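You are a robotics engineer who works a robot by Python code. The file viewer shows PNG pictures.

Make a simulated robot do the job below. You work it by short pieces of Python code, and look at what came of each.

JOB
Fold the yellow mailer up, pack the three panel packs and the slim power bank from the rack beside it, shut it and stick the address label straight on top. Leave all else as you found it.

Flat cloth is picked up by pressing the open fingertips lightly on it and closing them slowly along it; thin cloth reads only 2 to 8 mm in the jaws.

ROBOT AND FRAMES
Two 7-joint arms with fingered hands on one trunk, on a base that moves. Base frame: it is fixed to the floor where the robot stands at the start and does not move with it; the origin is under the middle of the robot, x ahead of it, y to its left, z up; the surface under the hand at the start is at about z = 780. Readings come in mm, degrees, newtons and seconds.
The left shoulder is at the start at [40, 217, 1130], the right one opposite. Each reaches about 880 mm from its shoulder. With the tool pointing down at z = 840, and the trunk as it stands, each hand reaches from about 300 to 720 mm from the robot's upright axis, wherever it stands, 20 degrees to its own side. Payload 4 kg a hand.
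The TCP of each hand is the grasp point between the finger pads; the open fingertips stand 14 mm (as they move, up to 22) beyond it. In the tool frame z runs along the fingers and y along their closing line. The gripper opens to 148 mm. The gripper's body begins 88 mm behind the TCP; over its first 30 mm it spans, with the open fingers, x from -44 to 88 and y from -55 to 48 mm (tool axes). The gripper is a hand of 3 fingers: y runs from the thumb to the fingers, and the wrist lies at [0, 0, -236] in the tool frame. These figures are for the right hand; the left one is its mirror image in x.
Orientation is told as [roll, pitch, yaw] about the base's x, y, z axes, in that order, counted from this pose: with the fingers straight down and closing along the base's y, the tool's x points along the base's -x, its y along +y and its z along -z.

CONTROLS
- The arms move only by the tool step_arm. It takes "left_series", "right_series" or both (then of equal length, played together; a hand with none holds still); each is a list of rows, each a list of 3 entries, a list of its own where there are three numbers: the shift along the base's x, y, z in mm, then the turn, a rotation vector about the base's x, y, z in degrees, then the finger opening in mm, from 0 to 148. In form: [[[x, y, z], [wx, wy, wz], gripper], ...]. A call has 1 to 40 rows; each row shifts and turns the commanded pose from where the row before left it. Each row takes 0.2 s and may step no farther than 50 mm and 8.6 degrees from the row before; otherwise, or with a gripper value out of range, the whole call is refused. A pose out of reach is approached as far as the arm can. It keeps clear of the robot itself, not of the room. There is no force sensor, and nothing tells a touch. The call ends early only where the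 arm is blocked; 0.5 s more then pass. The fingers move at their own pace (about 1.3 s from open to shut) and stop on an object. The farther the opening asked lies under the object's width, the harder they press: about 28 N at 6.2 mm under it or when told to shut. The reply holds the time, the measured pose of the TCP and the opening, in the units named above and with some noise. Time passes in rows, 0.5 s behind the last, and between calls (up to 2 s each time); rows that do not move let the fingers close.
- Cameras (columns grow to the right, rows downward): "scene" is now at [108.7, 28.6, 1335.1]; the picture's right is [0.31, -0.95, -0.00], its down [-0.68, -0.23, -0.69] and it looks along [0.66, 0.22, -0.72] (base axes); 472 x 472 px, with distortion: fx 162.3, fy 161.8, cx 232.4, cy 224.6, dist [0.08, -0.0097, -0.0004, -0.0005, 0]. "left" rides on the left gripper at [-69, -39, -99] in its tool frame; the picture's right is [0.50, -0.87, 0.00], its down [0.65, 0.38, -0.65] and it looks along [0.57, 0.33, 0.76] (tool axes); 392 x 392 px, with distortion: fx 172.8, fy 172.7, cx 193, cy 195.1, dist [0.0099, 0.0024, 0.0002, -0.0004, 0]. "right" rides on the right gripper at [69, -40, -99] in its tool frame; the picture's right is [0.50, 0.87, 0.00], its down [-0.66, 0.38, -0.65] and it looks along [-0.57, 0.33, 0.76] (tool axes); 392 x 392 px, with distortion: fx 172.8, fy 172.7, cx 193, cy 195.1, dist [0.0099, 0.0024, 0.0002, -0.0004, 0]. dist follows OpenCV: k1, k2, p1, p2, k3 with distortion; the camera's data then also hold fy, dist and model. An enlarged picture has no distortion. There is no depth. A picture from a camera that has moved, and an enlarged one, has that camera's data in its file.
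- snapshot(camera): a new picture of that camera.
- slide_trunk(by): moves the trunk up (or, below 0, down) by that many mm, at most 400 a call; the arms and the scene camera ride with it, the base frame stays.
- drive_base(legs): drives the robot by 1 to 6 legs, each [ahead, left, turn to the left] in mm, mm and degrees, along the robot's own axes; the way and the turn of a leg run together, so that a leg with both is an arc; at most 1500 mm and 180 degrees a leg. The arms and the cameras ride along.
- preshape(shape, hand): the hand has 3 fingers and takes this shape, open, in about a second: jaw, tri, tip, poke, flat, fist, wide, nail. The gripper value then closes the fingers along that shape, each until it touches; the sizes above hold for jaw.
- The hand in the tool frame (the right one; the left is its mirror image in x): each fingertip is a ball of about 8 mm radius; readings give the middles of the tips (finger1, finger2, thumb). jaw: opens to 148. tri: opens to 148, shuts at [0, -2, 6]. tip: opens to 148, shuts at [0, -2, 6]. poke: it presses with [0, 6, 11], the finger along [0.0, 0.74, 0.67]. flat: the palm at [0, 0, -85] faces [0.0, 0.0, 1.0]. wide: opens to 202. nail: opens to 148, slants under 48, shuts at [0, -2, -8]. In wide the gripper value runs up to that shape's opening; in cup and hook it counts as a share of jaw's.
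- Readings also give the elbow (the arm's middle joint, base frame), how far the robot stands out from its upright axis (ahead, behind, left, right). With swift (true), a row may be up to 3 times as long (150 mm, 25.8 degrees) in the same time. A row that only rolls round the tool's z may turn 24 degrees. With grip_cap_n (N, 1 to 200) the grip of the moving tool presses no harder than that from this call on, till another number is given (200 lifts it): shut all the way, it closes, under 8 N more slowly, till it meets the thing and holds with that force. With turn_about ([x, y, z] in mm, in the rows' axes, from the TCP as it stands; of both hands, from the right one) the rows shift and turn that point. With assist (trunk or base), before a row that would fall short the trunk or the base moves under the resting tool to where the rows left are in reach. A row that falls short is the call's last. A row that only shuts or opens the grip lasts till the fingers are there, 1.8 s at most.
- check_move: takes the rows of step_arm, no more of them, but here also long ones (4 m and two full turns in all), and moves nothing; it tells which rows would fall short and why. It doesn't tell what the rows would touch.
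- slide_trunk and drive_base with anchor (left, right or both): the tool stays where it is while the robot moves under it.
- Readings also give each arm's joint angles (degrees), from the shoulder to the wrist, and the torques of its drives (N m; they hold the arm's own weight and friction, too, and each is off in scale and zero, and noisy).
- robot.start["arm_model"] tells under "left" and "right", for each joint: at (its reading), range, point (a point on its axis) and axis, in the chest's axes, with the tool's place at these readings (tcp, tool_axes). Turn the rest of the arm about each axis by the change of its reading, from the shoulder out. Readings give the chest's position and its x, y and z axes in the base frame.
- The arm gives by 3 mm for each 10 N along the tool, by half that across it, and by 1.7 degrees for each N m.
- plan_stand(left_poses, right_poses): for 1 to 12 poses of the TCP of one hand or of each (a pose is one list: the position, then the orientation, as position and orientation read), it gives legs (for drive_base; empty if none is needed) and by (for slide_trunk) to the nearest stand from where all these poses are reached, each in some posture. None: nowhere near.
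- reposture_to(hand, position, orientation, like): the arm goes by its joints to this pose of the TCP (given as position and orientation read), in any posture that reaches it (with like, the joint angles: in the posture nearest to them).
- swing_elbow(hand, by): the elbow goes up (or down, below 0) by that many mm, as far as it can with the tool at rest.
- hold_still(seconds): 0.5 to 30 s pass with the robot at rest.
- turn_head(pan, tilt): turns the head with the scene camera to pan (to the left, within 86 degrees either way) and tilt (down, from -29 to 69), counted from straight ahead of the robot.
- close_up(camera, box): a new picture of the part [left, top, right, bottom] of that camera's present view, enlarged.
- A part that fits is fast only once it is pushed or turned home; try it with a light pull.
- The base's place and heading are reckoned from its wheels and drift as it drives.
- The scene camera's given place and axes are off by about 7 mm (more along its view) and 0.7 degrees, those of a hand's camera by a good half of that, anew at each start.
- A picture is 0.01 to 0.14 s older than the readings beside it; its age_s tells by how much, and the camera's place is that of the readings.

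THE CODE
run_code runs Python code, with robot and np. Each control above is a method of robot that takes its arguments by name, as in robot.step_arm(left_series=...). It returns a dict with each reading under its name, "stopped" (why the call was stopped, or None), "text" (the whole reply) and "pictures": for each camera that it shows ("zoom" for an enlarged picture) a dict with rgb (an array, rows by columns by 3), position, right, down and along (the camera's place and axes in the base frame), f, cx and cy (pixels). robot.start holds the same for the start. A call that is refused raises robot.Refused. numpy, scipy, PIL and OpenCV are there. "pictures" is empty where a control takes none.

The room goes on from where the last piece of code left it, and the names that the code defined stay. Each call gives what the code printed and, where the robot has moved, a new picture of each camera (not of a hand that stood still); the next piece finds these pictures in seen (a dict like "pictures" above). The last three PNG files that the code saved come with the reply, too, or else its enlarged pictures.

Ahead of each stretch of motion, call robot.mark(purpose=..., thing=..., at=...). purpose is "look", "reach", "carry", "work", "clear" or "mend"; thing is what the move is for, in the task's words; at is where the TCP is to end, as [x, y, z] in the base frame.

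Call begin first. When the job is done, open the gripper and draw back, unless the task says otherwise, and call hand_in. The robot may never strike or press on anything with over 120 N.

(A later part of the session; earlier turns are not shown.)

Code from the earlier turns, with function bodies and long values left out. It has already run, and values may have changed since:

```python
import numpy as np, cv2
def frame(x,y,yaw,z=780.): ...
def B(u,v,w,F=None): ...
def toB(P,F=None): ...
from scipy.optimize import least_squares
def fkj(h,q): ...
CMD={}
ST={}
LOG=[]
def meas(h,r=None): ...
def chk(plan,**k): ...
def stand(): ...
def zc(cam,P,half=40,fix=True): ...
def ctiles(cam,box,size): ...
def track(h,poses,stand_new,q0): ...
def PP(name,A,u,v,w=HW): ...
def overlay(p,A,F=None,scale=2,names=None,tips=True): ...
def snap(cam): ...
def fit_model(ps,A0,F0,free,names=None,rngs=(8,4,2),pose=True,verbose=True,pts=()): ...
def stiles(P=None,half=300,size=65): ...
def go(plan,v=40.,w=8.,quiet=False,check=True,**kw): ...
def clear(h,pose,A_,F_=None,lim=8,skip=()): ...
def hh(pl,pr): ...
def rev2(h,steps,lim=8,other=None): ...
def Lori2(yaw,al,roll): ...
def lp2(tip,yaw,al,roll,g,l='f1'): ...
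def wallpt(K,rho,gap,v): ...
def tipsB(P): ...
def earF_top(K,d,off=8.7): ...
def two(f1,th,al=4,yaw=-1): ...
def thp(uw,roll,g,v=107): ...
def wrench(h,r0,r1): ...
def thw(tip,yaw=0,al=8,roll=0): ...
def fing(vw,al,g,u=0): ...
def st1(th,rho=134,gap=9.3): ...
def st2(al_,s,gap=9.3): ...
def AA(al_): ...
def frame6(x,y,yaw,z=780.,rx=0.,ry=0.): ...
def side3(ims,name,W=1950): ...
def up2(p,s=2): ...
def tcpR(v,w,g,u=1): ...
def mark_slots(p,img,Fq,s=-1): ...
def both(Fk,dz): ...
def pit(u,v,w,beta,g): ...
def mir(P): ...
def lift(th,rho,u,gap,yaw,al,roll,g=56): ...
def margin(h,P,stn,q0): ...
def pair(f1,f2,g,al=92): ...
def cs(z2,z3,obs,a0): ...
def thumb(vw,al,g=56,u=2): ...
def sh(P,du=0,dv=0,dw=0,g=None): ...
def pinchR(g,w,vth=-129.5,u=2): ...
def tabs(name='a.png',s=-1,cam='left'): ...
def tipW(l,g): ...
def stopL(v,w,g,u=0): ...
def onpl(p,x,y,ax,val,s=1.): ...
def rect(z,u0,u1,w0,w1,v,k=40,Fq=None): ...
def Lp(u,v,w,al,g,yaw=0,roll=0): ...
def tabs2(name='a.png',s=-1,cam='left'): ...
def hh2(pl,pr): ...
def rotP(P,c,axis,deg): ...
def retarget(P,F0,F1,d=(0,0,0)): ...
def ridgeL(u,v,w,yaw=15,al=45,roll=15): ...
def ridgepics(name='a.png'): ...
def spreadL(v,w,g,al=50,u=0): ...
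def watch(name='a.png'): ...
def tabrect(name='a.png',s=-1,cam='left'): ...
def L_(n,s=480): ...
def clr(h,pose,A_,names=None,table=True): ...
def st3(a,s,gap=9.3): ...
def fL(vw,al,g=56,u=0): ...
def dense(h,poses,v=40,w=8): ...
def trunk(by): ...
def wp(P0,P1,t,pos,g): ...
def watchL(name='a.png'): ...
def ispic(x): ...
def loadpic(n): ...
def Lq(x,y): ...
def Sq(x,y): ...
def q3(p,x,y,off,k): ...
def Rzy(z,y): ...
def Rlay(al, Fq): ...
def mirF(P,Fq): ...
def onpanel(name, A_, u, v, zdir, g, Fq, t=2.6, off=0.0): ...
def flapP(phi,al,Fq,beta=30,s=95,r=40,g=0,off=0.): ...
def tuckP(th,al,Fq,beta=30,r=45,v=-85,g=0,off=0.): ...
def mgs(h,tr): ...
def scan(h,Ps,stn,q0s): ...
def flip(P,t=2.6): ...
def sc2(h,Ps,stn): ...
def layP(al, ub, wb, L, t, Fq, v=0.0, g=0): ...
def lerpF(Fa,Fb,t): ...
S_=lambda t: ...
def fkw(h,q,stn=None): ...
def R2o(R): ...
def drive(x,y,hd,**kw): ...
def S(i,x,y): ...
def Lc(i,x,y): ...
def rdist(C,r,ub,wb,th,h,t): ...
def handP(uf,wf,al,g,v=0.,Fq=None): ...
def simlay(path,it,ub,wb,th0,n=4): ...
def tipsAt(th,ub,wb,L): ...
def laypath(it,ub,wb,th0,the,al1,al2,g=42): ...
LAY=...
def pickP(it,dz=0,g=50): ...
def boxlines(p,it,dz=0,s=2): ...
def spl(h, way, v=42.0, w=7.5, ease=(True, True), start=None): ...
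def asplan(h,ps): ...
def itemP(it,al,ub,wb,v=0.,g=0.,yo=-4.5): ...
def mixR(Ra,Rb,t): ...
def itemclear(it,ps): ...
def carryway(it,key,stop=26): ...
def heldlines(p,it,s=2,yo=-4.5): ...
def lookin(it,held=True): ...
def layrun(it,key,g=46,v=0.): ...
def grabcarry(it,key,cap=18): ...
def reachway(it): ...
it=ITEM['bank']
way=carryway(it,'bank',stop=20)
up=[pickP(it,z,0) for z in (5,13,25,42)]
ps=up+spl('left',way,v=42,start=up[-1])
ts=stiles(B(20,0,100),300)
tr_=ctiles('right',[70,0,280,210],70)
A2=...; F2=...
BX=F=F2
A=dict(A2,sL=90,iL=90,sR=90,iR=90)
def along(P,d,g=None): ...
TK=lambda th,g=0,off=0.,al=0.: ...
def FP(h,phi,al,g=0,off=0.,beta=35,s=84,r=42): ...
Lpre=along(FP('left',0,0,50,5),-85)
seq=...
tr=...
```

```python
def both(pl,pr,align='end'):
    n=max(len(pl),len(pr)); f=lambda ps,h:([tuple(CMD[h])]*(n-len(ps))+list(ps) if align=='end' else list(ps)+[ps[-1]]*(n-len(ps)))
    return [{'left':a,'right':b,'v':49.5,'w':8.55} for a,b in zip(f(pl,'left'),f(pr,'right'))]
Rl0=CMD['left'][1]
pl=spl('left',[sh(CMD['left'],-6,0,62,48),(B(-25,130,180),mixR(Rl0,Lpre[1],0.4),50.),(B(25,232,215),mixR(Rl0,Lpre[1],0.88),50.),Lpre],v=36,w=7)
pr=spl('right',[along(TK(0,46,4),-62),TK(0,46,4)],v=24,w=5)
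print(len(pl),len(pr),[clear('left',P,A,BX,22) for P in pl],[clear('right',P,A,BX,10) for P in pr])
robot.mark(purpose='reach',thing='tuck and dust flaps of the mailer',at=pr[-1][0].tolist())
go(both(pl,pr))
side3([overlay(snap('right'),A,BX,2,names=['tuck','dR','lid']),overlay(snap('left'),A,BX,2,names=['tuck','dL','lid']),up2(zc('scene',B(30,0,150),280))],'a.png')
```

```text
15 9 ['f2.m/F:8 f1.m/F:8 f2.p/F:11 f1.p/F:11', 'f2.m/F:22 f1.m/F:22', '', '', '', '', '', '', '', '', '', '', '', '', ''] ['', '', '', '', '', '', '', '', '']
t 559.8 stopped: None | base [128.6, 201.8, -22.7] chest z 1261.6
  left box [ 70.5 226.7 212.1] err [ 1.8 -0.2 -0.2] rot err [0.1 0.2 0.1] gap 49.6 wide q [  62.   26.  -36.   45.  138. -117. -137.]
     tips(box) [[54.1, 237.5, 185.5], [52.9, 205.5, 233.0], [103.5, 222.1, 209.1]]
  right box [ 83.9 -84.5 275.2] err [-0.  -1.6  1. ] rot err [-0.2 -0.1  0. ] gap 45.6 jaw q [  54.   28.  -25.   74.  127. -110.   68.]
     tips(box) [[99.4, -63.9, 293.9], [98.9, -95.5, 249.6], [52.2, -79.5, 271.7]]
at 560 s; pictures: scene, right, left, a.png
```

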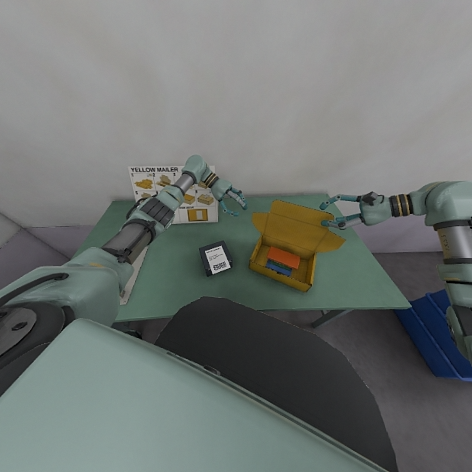

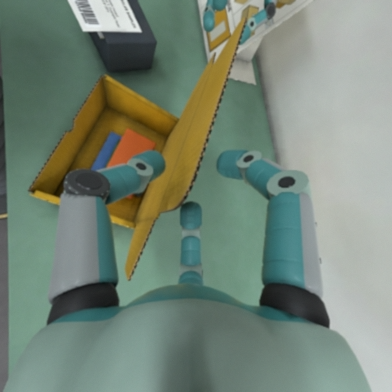

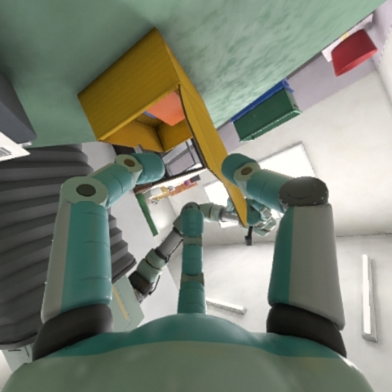

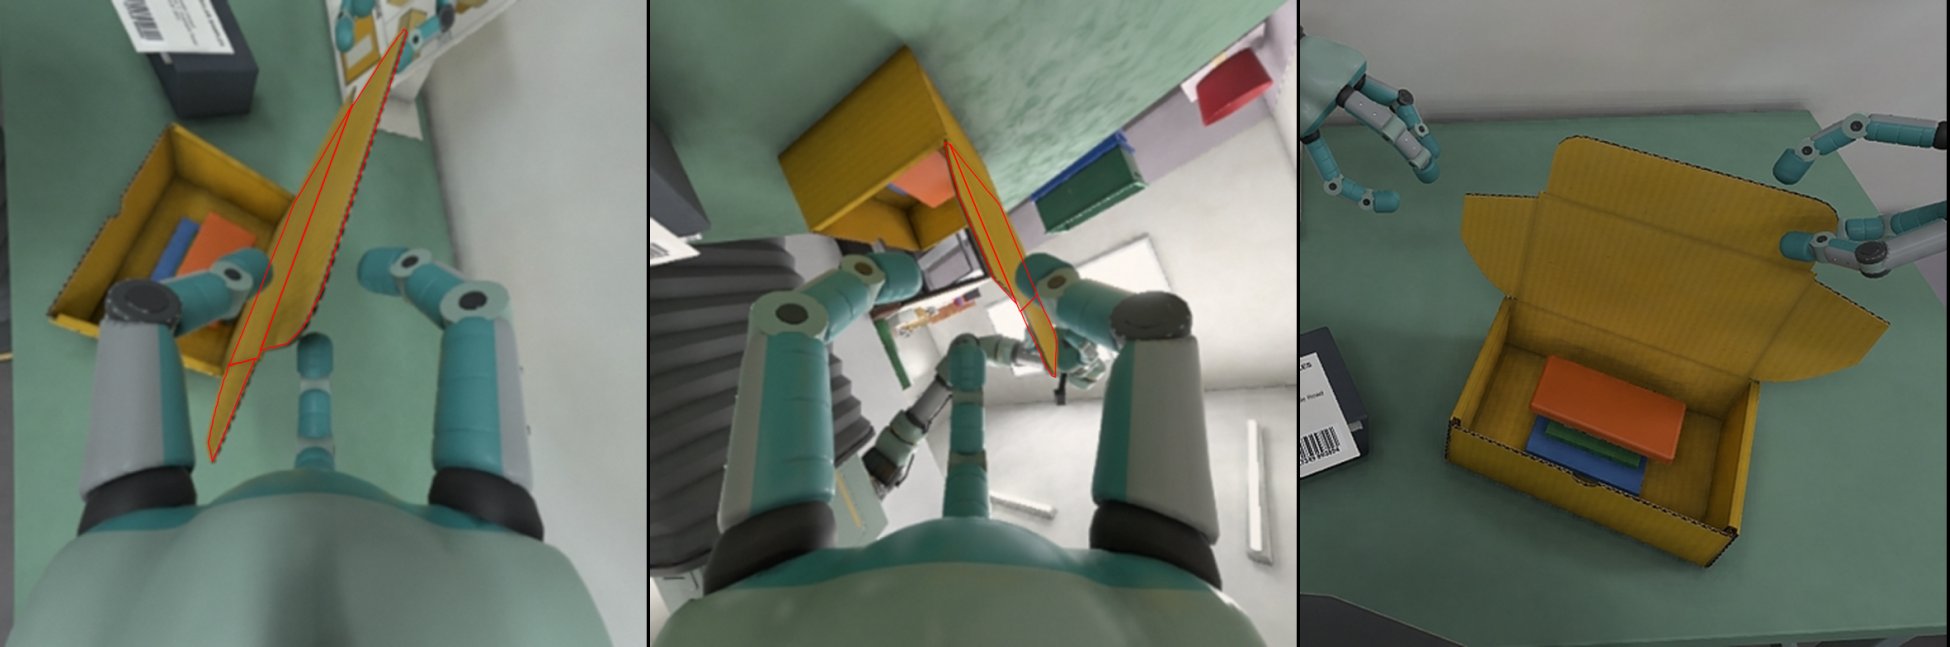

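```python
fold=[TK(t) for t in (4,10,17,24,31,38,45)]
chk(asplan('right',[TK(0)]+[TK(t) for t in range(7,101,7)]))
robot.mark(purpose='work',thing='tuck of the mailer',at=TK(100)[0].tolist())
go([{'right':TK(0,30,1)},{'right':TK(0,0,1)},{'right':TK(0,0,1),'n':1}],grip_cap_n=28)
print(ST['right_fingertips']); R0=ST
go(asplan('right',fold)); print(ST['right_fingertips'],wrench('right',R0,ST))
def look3(A_,name='a.png',names=('tuck','dR','dL','lid','F','oL','oR')):
    side3([overlay(snap('right'),A_,BX,2,names=names),overlay(snap('left'),A_,BX,2,names=names),overlay(zc('scene',B(20,0,130),240),A_,BX,2,names=names)],name)
look3(dict(A,lid=0,tuck=45))
```

```text
15 rows: every row is in reach
right fingertips at the last pose, as now bent (base frame): [[573.0, -98.0, 1016.0], [598.0, -146.0, 1022.0], [591.0, -125.0, 974.0]]
t 562.0 stopped: None | base [128.6, 201.8, -22.6] chest z 1261.6
  left box [ 70.5 226.8 212. ] err [ 1.8 -0.  -0.3] rot err [-0.   0.2  0.1] gap 49.6 wide q [  62.   26.  -36.   45.  138. -117. -137.]
     tips(box) [[54.2, 237.5, 185.4], [52.9, 205.6, 232.9], [103.5, 222.2, 209.0]]
  right box [ 80.8 -83.  275.6] err [-0.1 -0.1  1.4] rot err [-0.2 -0.   0.1] gap 3.2 jaw q [  54.   28.  -26.   75.  128. -110.   68.]
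     tips(box) [[84.6, -76.3, 277.3], [84.9, -83.4, 268.4], [71.7, -78.1, 271.6]]
[[5.2, 3.8, 4.5], [-6.1, 4.1, 3.8], [-0.5, -9.1, 6.3]]
t 564.1 stopped: None | base [128.5, 201.8, -22.7] chest z 1260.4
  left box [ 69.1 228.4 212.6] err [0.4 1.6 0.3] rot err [-0.   0.1 -0.1] gap 49.6 wide q [  62.   26.  -36.   44.  138. -117. -137.]
     tips(box) [[52.8, 239.2, 186.0], [51.4, 207.3, 233.5], [102.1, 223.7, 209.6]]
  right box [ 44.6 -82.9 270.5] err [-0.2 -0.   8.3] rot err [ 0.2 -0.1 -0. ] gap 4.2 jaw q [ 28.  23.  -4. 108.  99. -92.  35.]
     tips(box) [[50.4, -77.3, 275.7], [52.5, -83.3, 268.3], [40.5, -79.3, 264.2]]
[[2.8, 7.8, 4.9], [-6.1, 4.1, 3.8], [0.8, -7.4, 3.9]] (array([-10.6,   2.1,  -3.2,  -2.7,  -2.2,  -1.9,  -0.1]), array([-13. ,  -0.2, -19.2]), array([ 0.8, -2. , -3. ]))
at 564 s; pictures: scene, right, a.png
```

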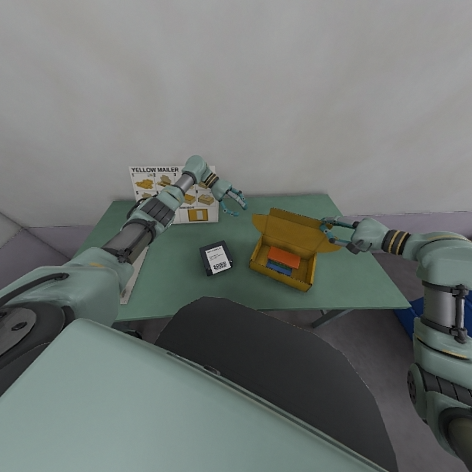

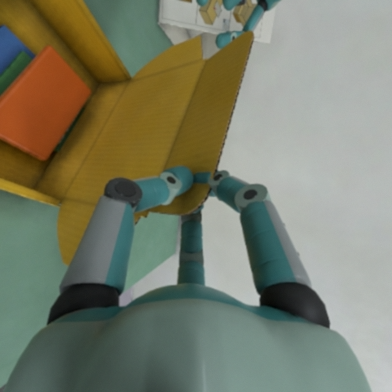

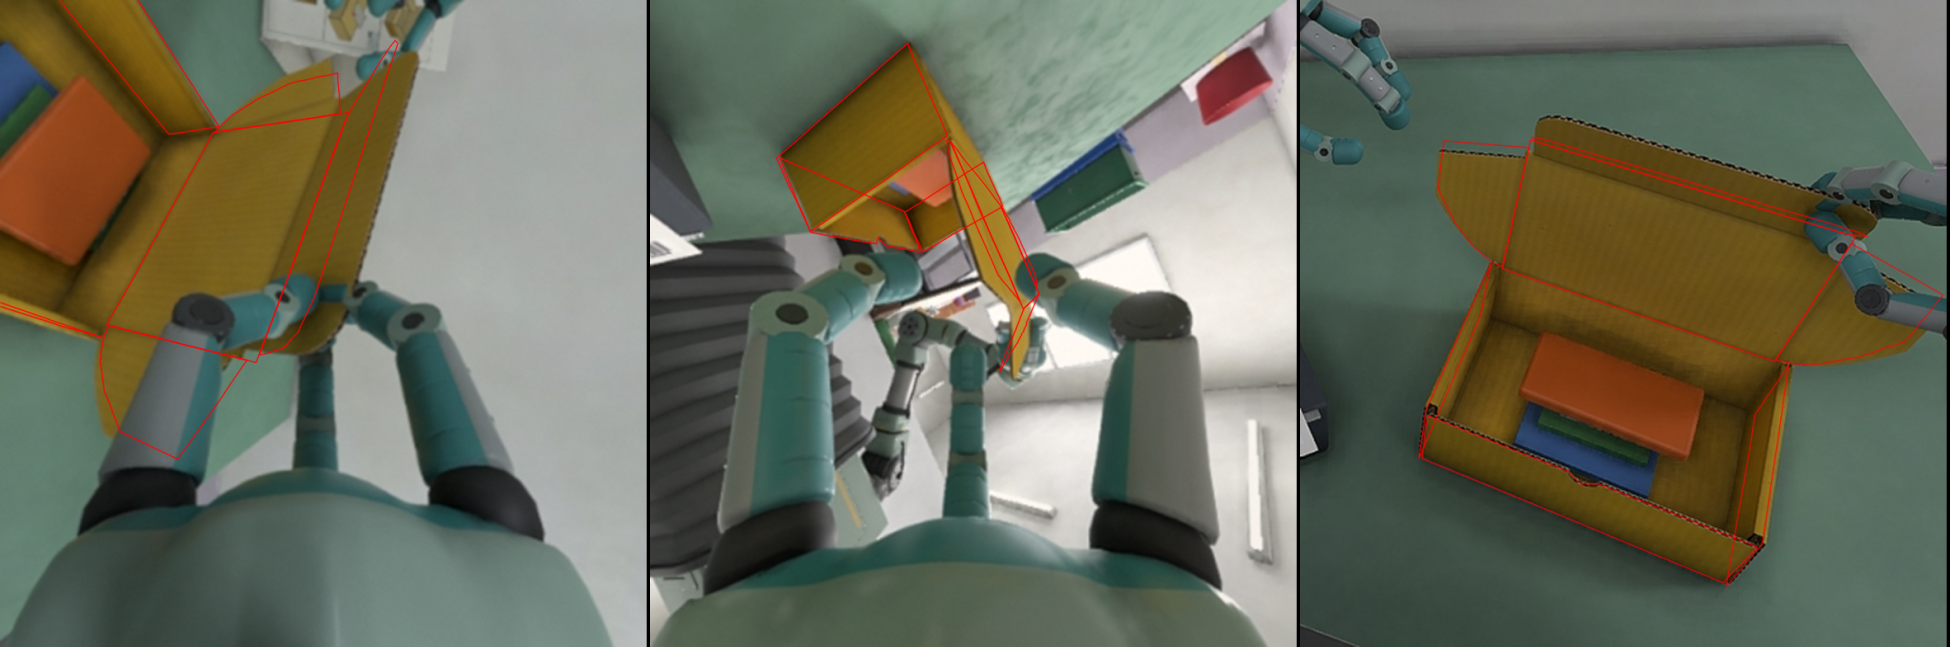

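```python
def fitall(A0,free,rngs=(8,4,2),pose=True,names=('F','K','lid','tuck','dL','dR','oL','oR','base'),cams=('scene','right','left')):
    g=[]
    if 'scene' in cams: g.append(stiles(B(10,0,120),260))
    for h in ('right','left'):
        if h in cams: g.append(ctiles(h,[0,0,392,300],98))
    return fit_model(g,A0,BX,free,names=list(names),rngs=rngs,pose=pose)
A2,F2=fitall(dict(A,lid=5,tuck=22),['lid','tuck'])
look3(A2)
print(np.round(toB(meas('right')[0]+meas('right')[1]@np.array([0,-2.5,5])),1),np.round(PP('tuck',A2,301.3+45,-78),1))
```

```text
fit {'lid': 5.9, 'tuck': 16.5} [595.9 -40.  780. ] -28.2 n {'F': 53, 'lid': 3, 'tuck': 65, 'dL': 51, 'dR': 19, 'oL': 15, 'oR': 18} med 0.49
[ 44.8 -78.8 266.7] [ 44.3 -78.  266.6]
at 564 s; pictures: a.png
```

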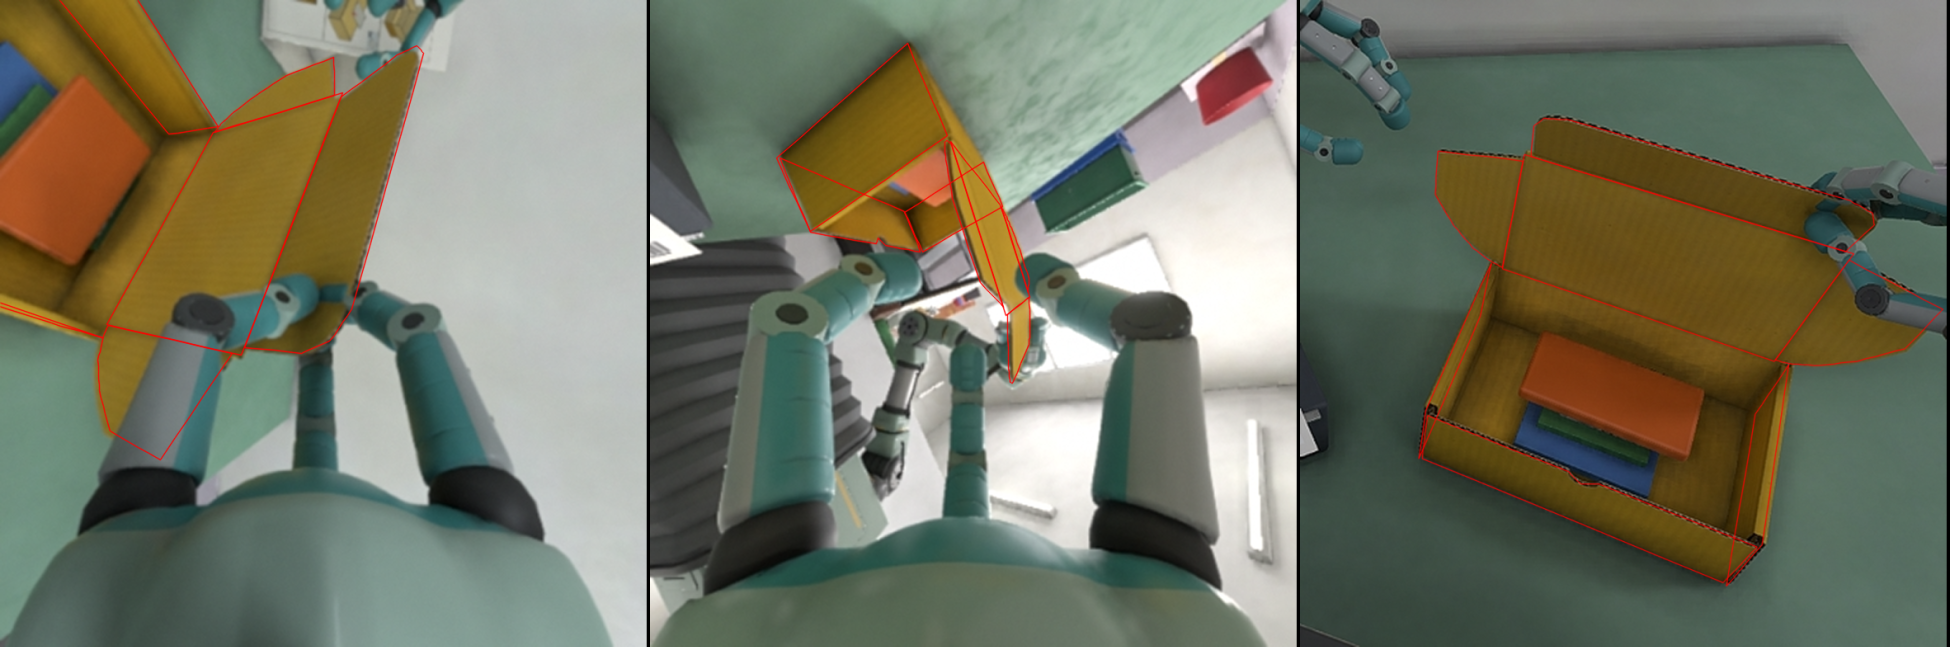

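```python
BX=F=frame(595.7,-39.4,-28.0)
go(asplan('right',[TK(t) for t in (48,51,54,57,60)])); print(ST['right_fingertips'],wrench('right',R0,ST))
pp=toB(meas('right')[0]+meas('right')[1]@np.array([0,-2.5,5]))
def twolink(pp,r=45):
    d=np.array([76.8-pp[0],pp[2]-76.1]); L=np.linalg.norm(d); th=np.degrees(np.arccos(np.clip((L*L-149.7**2-r*r)/(2*149.7*r),-1,1)))
    return np.degrees(np.arctan2(d[0],d[1])-np.arctan2(r*np.sin(np.radians(th)),149.7+r*np.cos(np.radians(th)))),th
al_,th_=twolink(pp); print(al_,th_)
A2,F2=fitall(dict(A,lid=al_,tuck=th_),['lid','tuck']); look3(A2)
```

```text
t 565.7 stopped: None | base [128.6, 201.8, -22.7] chest z 1260.1
  left box [ 68.5 229.1 212.7] err [0.7 1.5 0.4] rot err [-0.   0.1 -0.1] gap 49.6 wide q [  62.   26.  -36.   44.  138. -117. -137.]
     tips(box) [[52.1, 239.8, 186.1], [50.8, 207.9, 233.6], [101.5, 224.4, 209.7]]
  right box [ 35.3 -83.  261.2] err [-1.1 -0.   8.5] rot err [-0.  -0.5  0.2] gap 3.7 jaw q [ 20.  17.   3. 112.  94. -87.  14.]
     tips(box) [[39.3, -77.4, 267.4], [43.5, -83.3, 261.2], [33.0, -79.3, 254.0]]
[[2.8, 7.4, 4.8], [-6.1, 4.1, 3.8], [0.8, -7.4, 3.9]] (array([-11.5,   1.4,  -2.8,  -3.1,  -2.2,  -1.8,   0.1]), array([-15.4,   1.6, -19.2]), array([ 0.8, -1.6, -3.5]))
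3.3345442248087926 41.22347176002036
fit {'lid': 3.1, 'tuck': 41.2} [596.  -39.9 780. ] -28.1 n {'F': 53, 'lid': 2, 'tuck': 38, 'dL': 44, 'dR': 26, 'oL': 12, 'oR': 19, 'base': 1} med 0.48
at 566 s; pictures: scene, right, a.png
```

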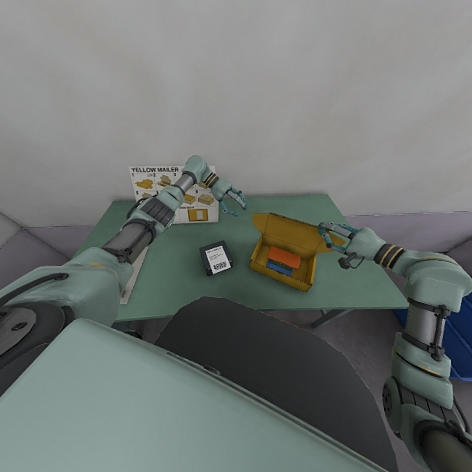

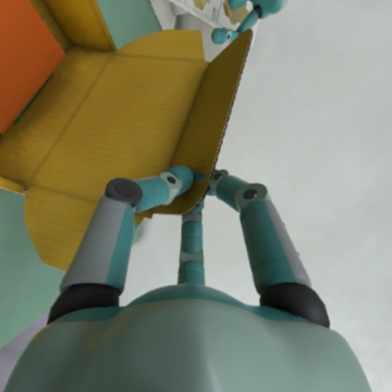

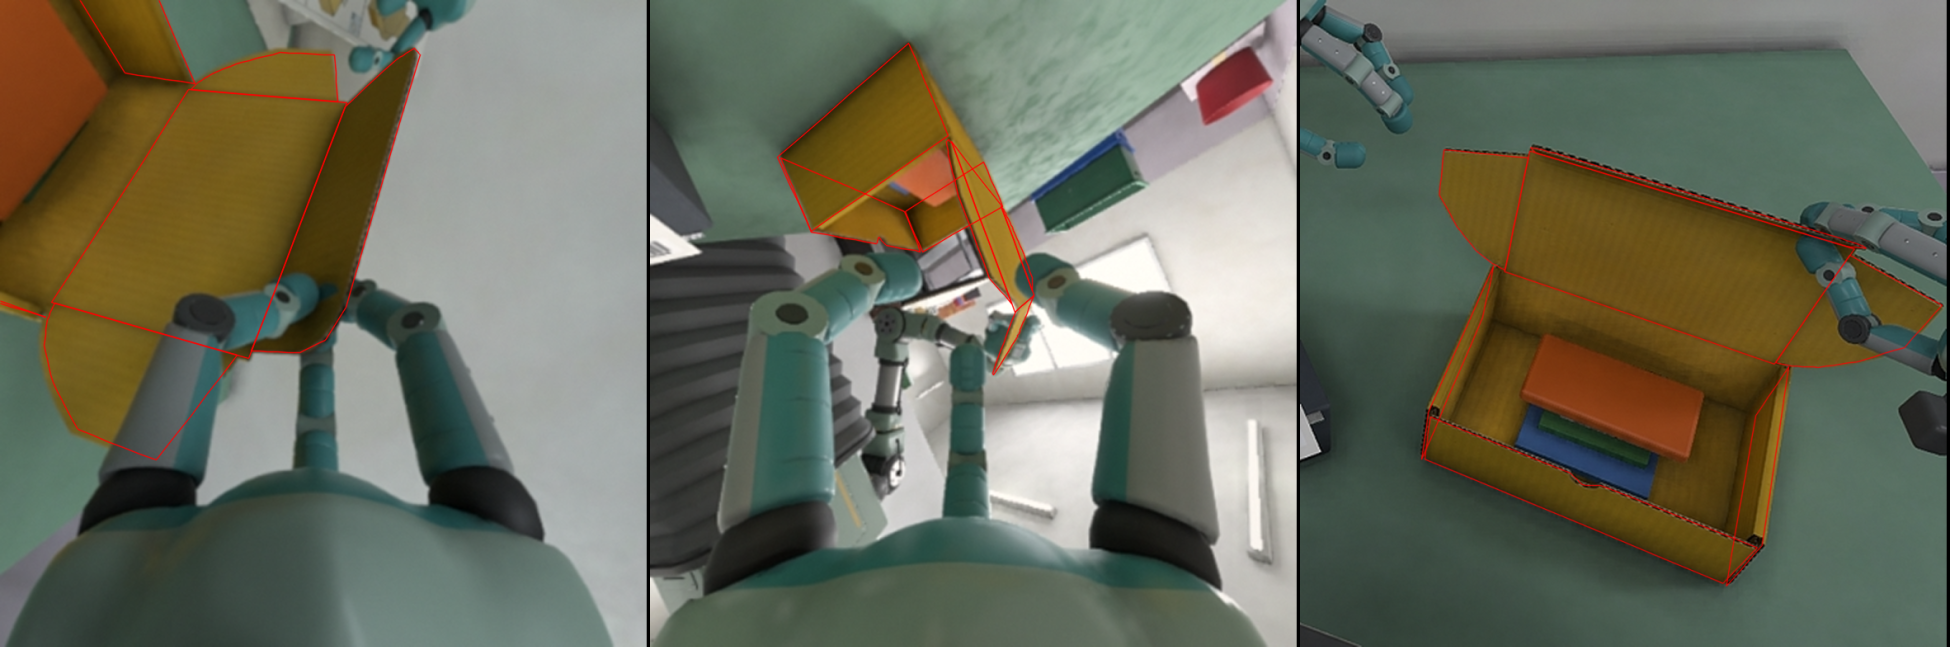

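```python
def gfeat(h,q):
    pp,RR,pts,ax=fkj('right',np.array(q,float)); Fm=np.zeros((7,28)); g=np.array([0,0,-9.81]); P=pts/1000
    for i in range(7):
        if i<6: b=ax[i+1]-ax[i]*(ax[i]@ax[i+1]); b/=np.linalg.norm(b); Rl=np.stack([ax[i],b,np.cross(ax[i],b)],1)
        else: Rl=RR
        for j in range(i+1):
            Fm[j,4*i]=-ax[j]@np.cross(P[i]-P[j],g)
            for k in range(3): Fm[j,4*i+1+k]=-ax[j]@np.cross(Rl[:,k]*0.1,g)
    return Fm
D=[]; seenq={'left':[], 'right':[]}
for r in LOG[:-2]:
    for hi,h in enumerate(('left','right')):
        if h+'_joint angles' not in r: continue
        q=np.array(r[h+'_joint angles'])
        if seenq[h] and np.abs(q-seenq[h][-1]).max()<2: continue
        seenq[h].append(q); D.append((hi,gfeat(h,q),np.array(r[h+'_joint torques'])))
Hh=np.array([d[0] for d in D]); Fe=np.array([d[1] for d in D]); Ta=np.array([d[2] for d in D]); print(len(D),np.bincount(Hh))
sg=np.array([1.0,1.0,0.7,0.7,0.25,0.25,0.12])
def gres(x): 
    sc=1+x[28:42].reshape(2,7); z0=x[42:].reshape(2,7)
    return np.r_[(((Fe@x[:28])*sc[Hh]+z0[Hh]-Ta)/sg).ravel(),x[:28]*0.05,x[28:42]/0.04]
s=least_squares(gres,np.zeros(56),loss='soft_l1'); s=least_squares(gres,s.x,loss='cauchy'); GX=s.x
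print('median resid',np.round(np.median(np.abs(gres(GX)[:len(D)*7].reshape(-1,7))*sg,0),2))
def force(h,r=None):
    r=r or ST; hi=int(h=='right'); q=np.array(r[h+'_joint angles']); sc=1+GX[28:42].reshape(2,7)[hi]; z0=GX[42:].reshape(2,7)[hi]
    dt=(np.array(r[h+'_joint torques'])-z0)/sc-gfeat(h,q)@GX[:28]
    pp,RR,pts,ax=fkj(h,q); J=np.cross(ax,(pp-pts)/1000); f=np.linalg.lstsq(J/sg[:,None],dt/sg,rcond=None)[0]
    Rs=frame(0,0,r['robot x, y, heading'][2])['R']; return np.round(BX['R'].T@Rs@f,1),np.round(dt,2)
for r in LOG[-6:]: print(r['time_s'],'R',*force('right',r),'L',force('left',r)[0])
```

```text
161 [81 80]
median resid [0.5 0.4 0.4 0.3 0.1 0.1 0. ]
552.5 R [ 0.1 -0.4  0.4] [ 0.1  0.   0.4 -0.   0.   0.  -0. ] L [ 0.3 -0.4  1.1]
555.5 R [ 0.1 -0.4  0.3] [ 0.3  0.3 -0.  -0.3  0.   0.  -0. ] L [-0.   0.1  0.2]
559.8 R [0.3 0.1 0.1] [ 0.5 -0.1 -0.1 -0.4  0.   0.   0. ] L [ 0.5  0.5 -0. ]
562.0 R [ 0.  -1.3  1.2] [ 0.2  0.8  0.7 -0.1  0.1  0.1 -0.1] L [-0.2  0.7  0.4]
564.1 R [  2.2  -2.5 -10.5] [-5.7  2.  -1.4 -3.2 -1.9 -1.9 -0.1] L [0.2 0.4 0.2]
565.7 R [  2.1  -3.5 -10.1] [-5.2  2.2 -0.1 -4.  -2.  -1.8  0. ] L [-0.8  0.7  0.4]
at 566 s; pictures: none, as the robot has not moved
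```

```python
chk(asplan('right',[TK(t) for t in range(65,116,5)]))
go(asplan('right',[TK(t) for t in (65,70,75,80,85,90,95,100)])); print(ST['right_fingertips'],force('right'))
pp=toB(meas('right')[0]+meas('right')[1]@np.array([0,-2.5,5]))
al_,th_=twolink(pp); print(al_,th_)
A2,F2=fitall(dict(A,lid=al_,tuck=th_),['lid','tuck']); look3(A2)
```

```text
11 rows: every row is in reach
right fingertips at the last pose, as now bent (base frame): [[585.0, -122.0, 997.0], [589.0, -130.0, 997.0], [591.0, -127.0, 985.0]]
t 567.9 stopped: None | base [128.6, 201.8, -22.7] chest z 1259.1
  left box [ 67.8 227.4 212.8] err [-0.  -0.1  0.5] rot err [-0.   0.1 -0.1] gap 49.6 wide q [  62.   26.  -36.   44.  138. -117. -137.]
     tips(box) [[51.4, 238.2, 186.2], [50.1, 206.2, 233.7], [100.8, 222.8, 209.8]]
  right box [ 28.5 -83.5 226.2] err [-0.  -0.6  5.8] rot err [-0.1 -0.4 -0.2] gap 3.3 jaw q [ 10.   2.  16. 102. 108. -78. -55.]
     tips(box) [[26.7, -76.6, 231.8], [34.8, -83.9, 231.5], [33.0, -78.7, 219.3]]
[[4.6, 5.9, 5.2], [-6.1, 4.1, 3.8], [0.2, -7.6, 5.7]] (array([-0. , -3.3, -5.3]), array([-2.6,  1.8,  1.2, -2.3, -1.1, -0.4,  0. ]))
0.004730015715585817 91.96996204787612
fit {'lid': -0.2, 'tuck': 91.3} [596.2 -40.1 780. ] -27.9 n {'F': 53, 'lid': 22, 'tuck': 38, 'dL': 36, 'dR': 11, 'oL': 7, 'oR': 20} med 0.53
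at 568 s; pictures: scene, right, a.png
```

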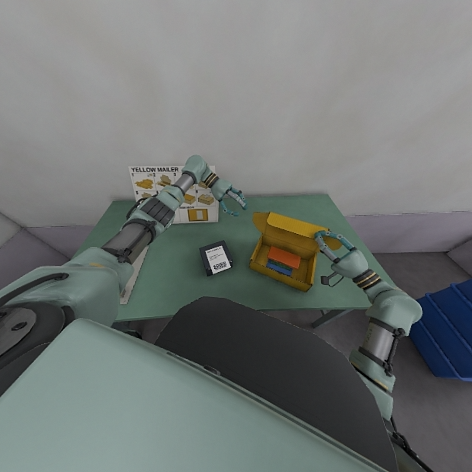

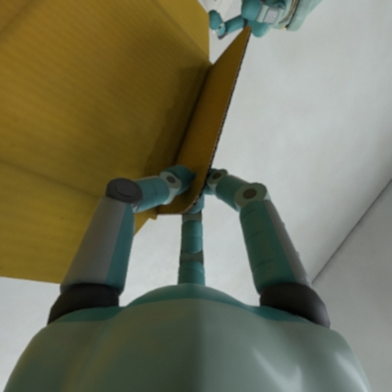

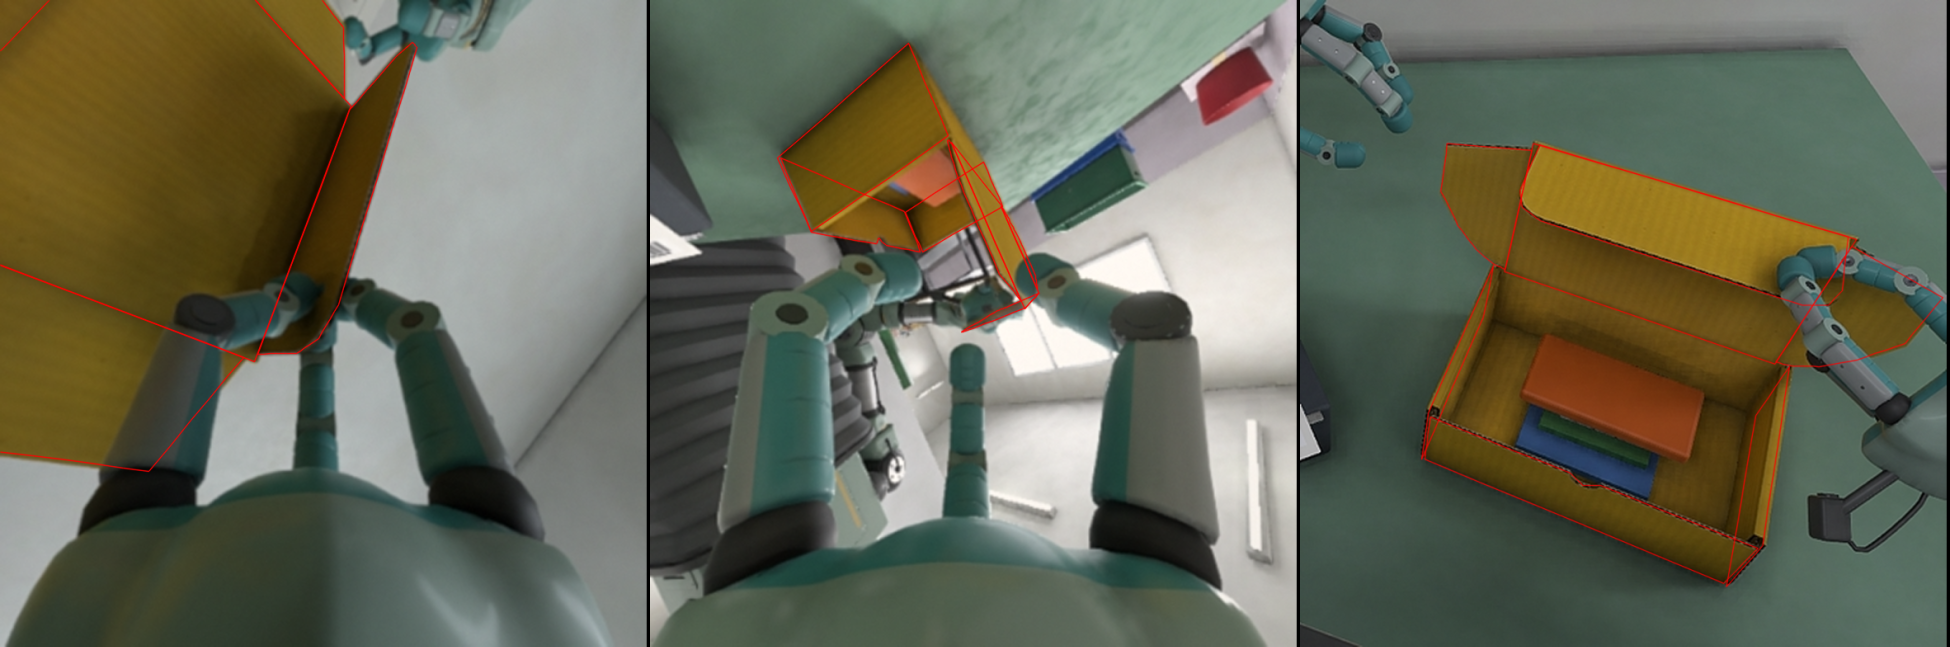

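```python
print(clear('right',TK(116),dict(A,tuck=108,lid=0),BX,25))
go(asplan('right',[TK(t) for t in (106,111,115,117)])); print(force('right'),ST['right_elbow'])
pp=toB(meas('right')[0]+meas('right')[1]@np.array([0,-2.5,5])); print(twolink(pp))
Rpre=along(FP('right',0,0,50,5),-80)
T1=TK(98,46); T2=sh(TK(92,50),0,-62,4); T3=(B(48,-205,218),mixR(T2[1],Rpre[1],0.55),50.)
pr=[TK(112,46),TK(105,46),T1]+spl('right',[T2,T3,Rpre],v=26,w=7.5,start=T1,ease=(False,True))
print([clear('right',P,dict(A,tuck=68,lid=0),BX,12) for P in pr[3:]])
robot.mark(purpose='reach',thing='right dust flap of the mailer',at=Rpre[0].tolist())
go(asplan('right',pr))
A2,F2=fitall(dict(A,lid=0,tuck=68),['lid','tuck','dL','dR'],rngs=(10,5,2)); look3(A2)
```

```text
f1.tip/tuck:-9 f1.d/tuck:-8 f2.tip/tuck:-8 f2.d/tuck:-5 f1.m/tuck:-1 th.tip/tuck:2 f2.m/tuck:2
t 569.3 stopped: None | base [128.6, 201.8, -22.7] chest z 1259.1
  left box [ 67.7 227.3 212.7] err [-0.1 -0.2  0.4] rot err [-0.   0.1 -0.1] gap 49.6 wide q [  62.   26.  -36.   45.  138. -117. -137.]
     tips(box) [[51.4, 238.0, 186.1], [50.1, 206.1, 233.6], [100.7, 222.6, 209.7]]
  right box [ 32.7 -82.8 212.4] err [0.5 0.1 5.8] rot err [-0.3 -0.4 -0.2] gap 2.9 jaw q [ 12.  -1.  20.  89. 122. -84. -83.]
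     tips(box) [[29.3, -75.9, 217.2], [37.2, -83.2, 219.3], [39.0, -78.1, 207.1]]
(array([ 0.6, -2.4, -4.4]), array([-2. ,  1.7,  0.8, -2.1, -0.8, -0.1, -0. ])) [177.8, -48.9, 908.6]
(np.float64(-0.8794972195736969), np.float64(109.41350826933274))
['f1.tip/tuck:3 f1.d/tuck:5 f2.tip/tuck:6', 'f1.tip/tuck:8', '', '', '', '', '', '', '', '', '', '', '', '', '', '', '', '', '']
t 574.4 stopped: None | base [128.6, 201.8, -22.7] chest z 1260.5
  left box [ 69.3 225.9 212.3] err [ 1.5 -1.7  0. ] rot err [ 0.1  0.2 -0. ] gap 49.6 wide q [  61.   26.  -36.   45.  138. -117. -137.]
     tips(box) [[52.9, 236.6, 185.7], [51.7, 204.6, 233.2], [102.3, 221.2, 209.3]]
  right box [  70. -223.  211.] err [ 1.3 -0.3  1.6] rot err [0.  0.1 0.1] gap 49.0 jaw q [  46.   28.    2.   62.  133. -142. -113.]
     tips(box) [[53.5, -234.3, 184.7], [53.8, -200.9, 230.2], [101.9, -218.1, 207.0]]
fit {'lid': -0.7, 'tuck': -301.3, 'dL': -1.1, 'dR': 1.2} [595.9 -40.  780. ] -28.2 n {'F': 71, 'lid': 26, 'tuck': 13, 'dL': 30, 'dR': 25, 'oL': 20, 'oR': 28, 'base': 2} med 0.62
at 574 s; pictures: scene, right, a.png
```

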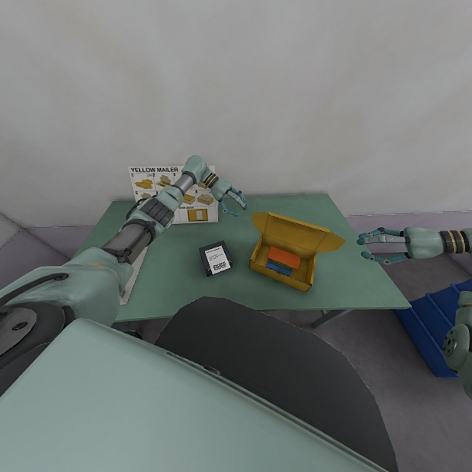

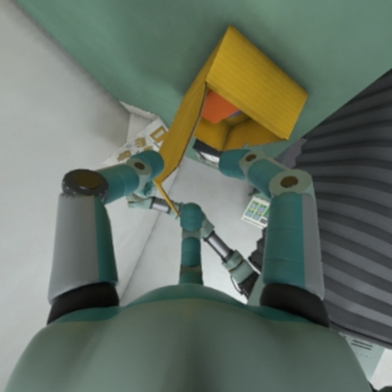

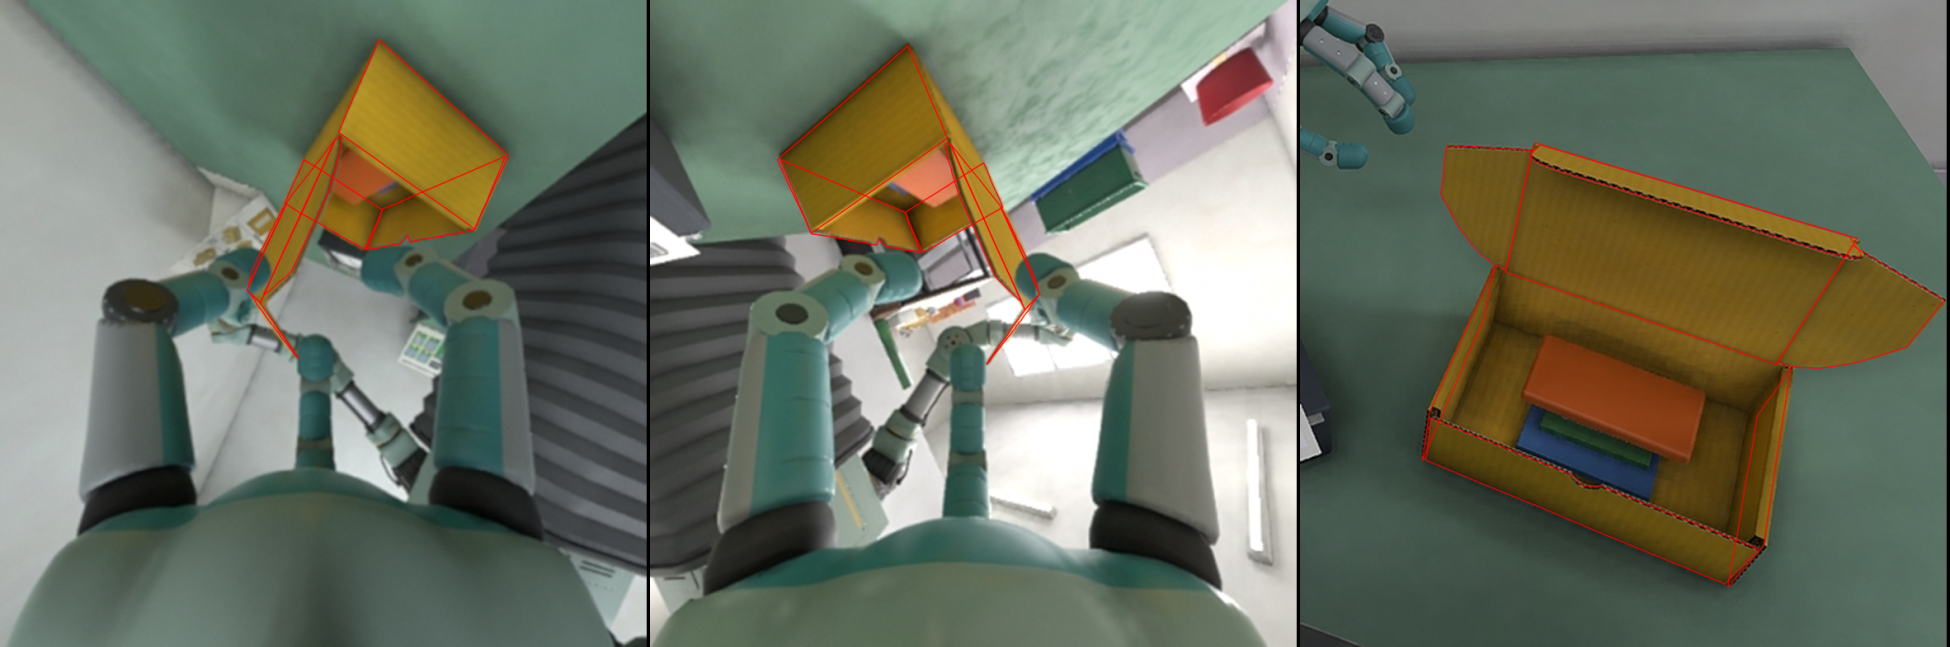

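```python
BX=F=frame(595.9,-39.9,-28.1); A=dict(A,lid=0,tuck=59,dL=0,dR=0)
def FP2(h,phi,al,lead=0.,inw=0.,g=0,dw=0.):
    P=FP(h,phi,al,g); Q=FP(h,phi+lead,al,g); o=np.array([0,3.1,-6.])
    return sh((P[0]-P[1]@o+Q[1]@o,Q[1],P[2]),0,inw*(1 if h=='right' else -1),dw)
PH=[(3,12,1),(9,15,3),(16,15,4),(23,15,5),(30,15,5),(37,15,5),(44,15,5),(51,15,5),(58,14,5),(65,13,5),(72,12,5),(79,11,4.5),(86,10,4),(91,9,4)]
pre={h:spl(h,[FP(h,0,0,50,5)],v=22) for h in ('left','right')}
foldp=[{h:FP2(h,p,0,l,i) for h in ('left','right')} for p,l,i in PH]
lidp=[{h:FP2(h,91,a,8,4) for h in ('left','right')} for a in (6,12,18,25)]
chk(both(pre['left'],pre['right'])+foldp+lidp,w=8.55)
for st in (foldp[-1],lidp[-1]): print('hh',hh(st['left'],st['right']),clear('right',st['right'],dict(A,dR=91,dL=91,lid=0 if st is foldp[-1] else 25),BX,25,skip=('dR',)))
robot.mark(purpose='reach',thing='dust flaps of the mailer',at=pre['right'][-1][0].tolist())
go(both(pre['left'],pre['right'])+[{h:FP(h,0,0,30,0) for h in ('left','right')}],quiet=True)
go([{h:FP(h,0,0,0,0) for h in ('left','right')},{'n':1}],grip_cap_n=28)
print(ST['left_fingertips'],ST['right_fingertips'],force('left')[0],force('right')[0])
look3(A)
```

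```text
27 rows: every row is in reach
left fingertips at the last pose, as now bent (base frame): [[638.0, 33.0, 889.0], [648.0, 32.0, 945.0], [659.0, 79.0, 914.0]]
right fingertips at the last pose, as now bent (base frame): [[558.0, -115.0, 890.0], [564.0, -124.0, 945.0], [533.0, -158.0, 915.0]]
hh 52.181968084697274 f2.m/tuck:22 f2.p/tuck:23
hh 58.9888220194579 f2.m/tuck:22 f2.p/tuck:23 cam/F:24 cam/eFR:24
t 579.0 stopped: None | base [128.6, 201.8, -22.7] chest z 1260.9
  left box [ 74.4 157.  163.6] err [ 0.7 -0.2  0.1] rot err [0.1 0.2 0.2] gap 1.7 wide q [  57.   19.  -35.   45.  128. -107. -141.]
     tips(box) [[70.2, 156.5, 157.6], [70.9, 150.3, 164.6], [82.5, 151.8, 160.2]]
  right box [  74.2 -156.8  164.6] err [0.5 0.4 1.1] rot err [0.1 0.2 0. ] gap 3.0 jaw q [  42.   18.    5.   63.  119. -135. -119.]
     tips(box) [[69.3, -155.7, 158.2], [70.3, -149.6, 166.1], [83.6, -152.9, 161.5]]
[[-4.7, 4.2, 3.8], [4.6, 3.6, 4.9], [0.2, -8.1, 6.2]] [[4.6, 4.9, 4.6], [-5.4, 3.9, 5.1], [0.3, -9.4, 5.0]] [-0.8  2.6  1.5] [-1.8 -3.4  2.2]
at 579 s; pictures: scene, right, left, a.png
```

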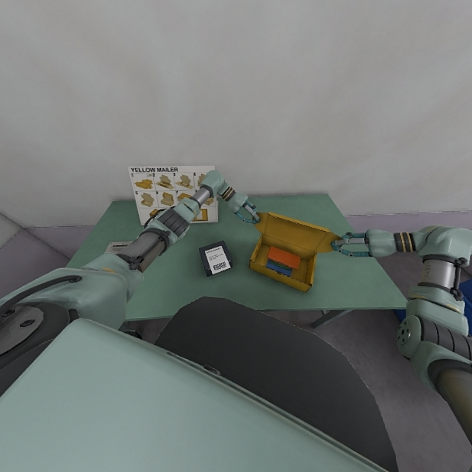

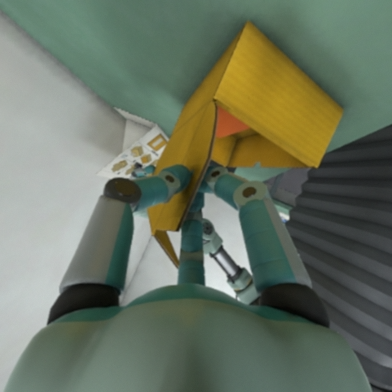

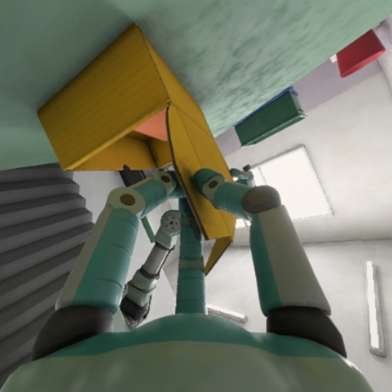

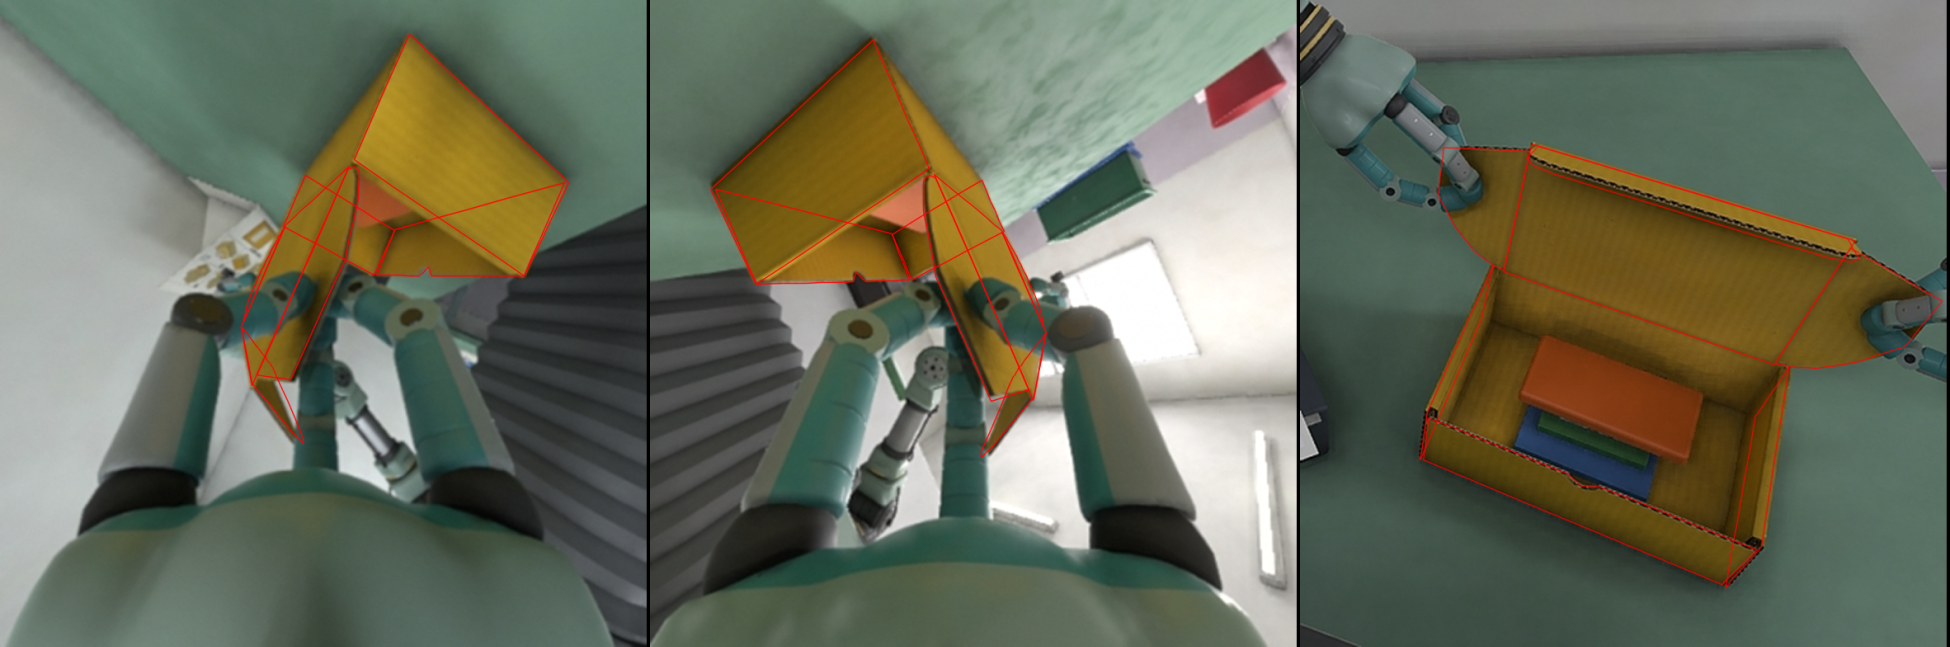

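```python
robot.mark(purpose='work',thing='dust flaps of the mailer',at=foldp[-1]['right'][0].tolist())
go(foldp[:7],w=8.55)
def pinchpt(h): 
    p,R=meas(h); return toB(p+R@np.array([0,-2.6,5.5]))
print(pinchpt('left'),pinchpt('right'),force('left')[0],force('right')[0])
A2,F2=fitall(dict(A,dL=42,dR=42),['lid','dL','dR','tuck'],rngs=(10,5,2))
def look4(A_,F_,name='a.png',names=('tuck','dR','dL','lid','F','oL','oR')):
    side3([overlay(snap('right'),A_,F_,2,names=names),overlay(snap('left'),A_,F_,2,names=names),overlay(zc('scene',B(10,0,110),240),A_,F_,2,names=names)],name)
look4(A2,F2)
```

```text
t 581.8 stopped: None | base [128.6, 201.8, -22.7] chest z 1261.0
  left box [ 42.7 135.9 165. ] err [0.9 0.6 1.5] rot err [-0.2  0.   0.1] gap 2.0 wide q [ 27.  24. -31. 111.  55. -74. -64.]
     tips(box) [[40.9, 132.1, 159.0], [46.0, 128.5, 165.6], [51.3, 140.2, 161.6]]
  right box [  42.5 -134.1  165.4] err [0.7 1.3 1.9] rot err [-0.1  0.2  0.4] gap 3.1 jaw q [  16.   -5.   16.  119.   60. -108.  -89.]
     tips(box) [[40.9, -129.3, 159.0], [45.8, -126.3, 167.4], [50.7, -140.1, 162.3]]
[ 47.9 135.8 161.8] [  47.7 -134.   162.2] [-2.7  2.7  4.6] [-1.6 -0.9  0.7]
fit {'lid': -0.7, 'dL': 51.2, 'dR': 53.5, 'tuck': 58.9} [600.  -42.7 780. ] -28.1 n {'F': 35, 'lid': 35, 'tuck': 36, 'dL': 23, 'dR': 13, 'oL': 18, 'oR': 28} med 0.55
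at 582 s; pictures: scene, right, left, a.png
```

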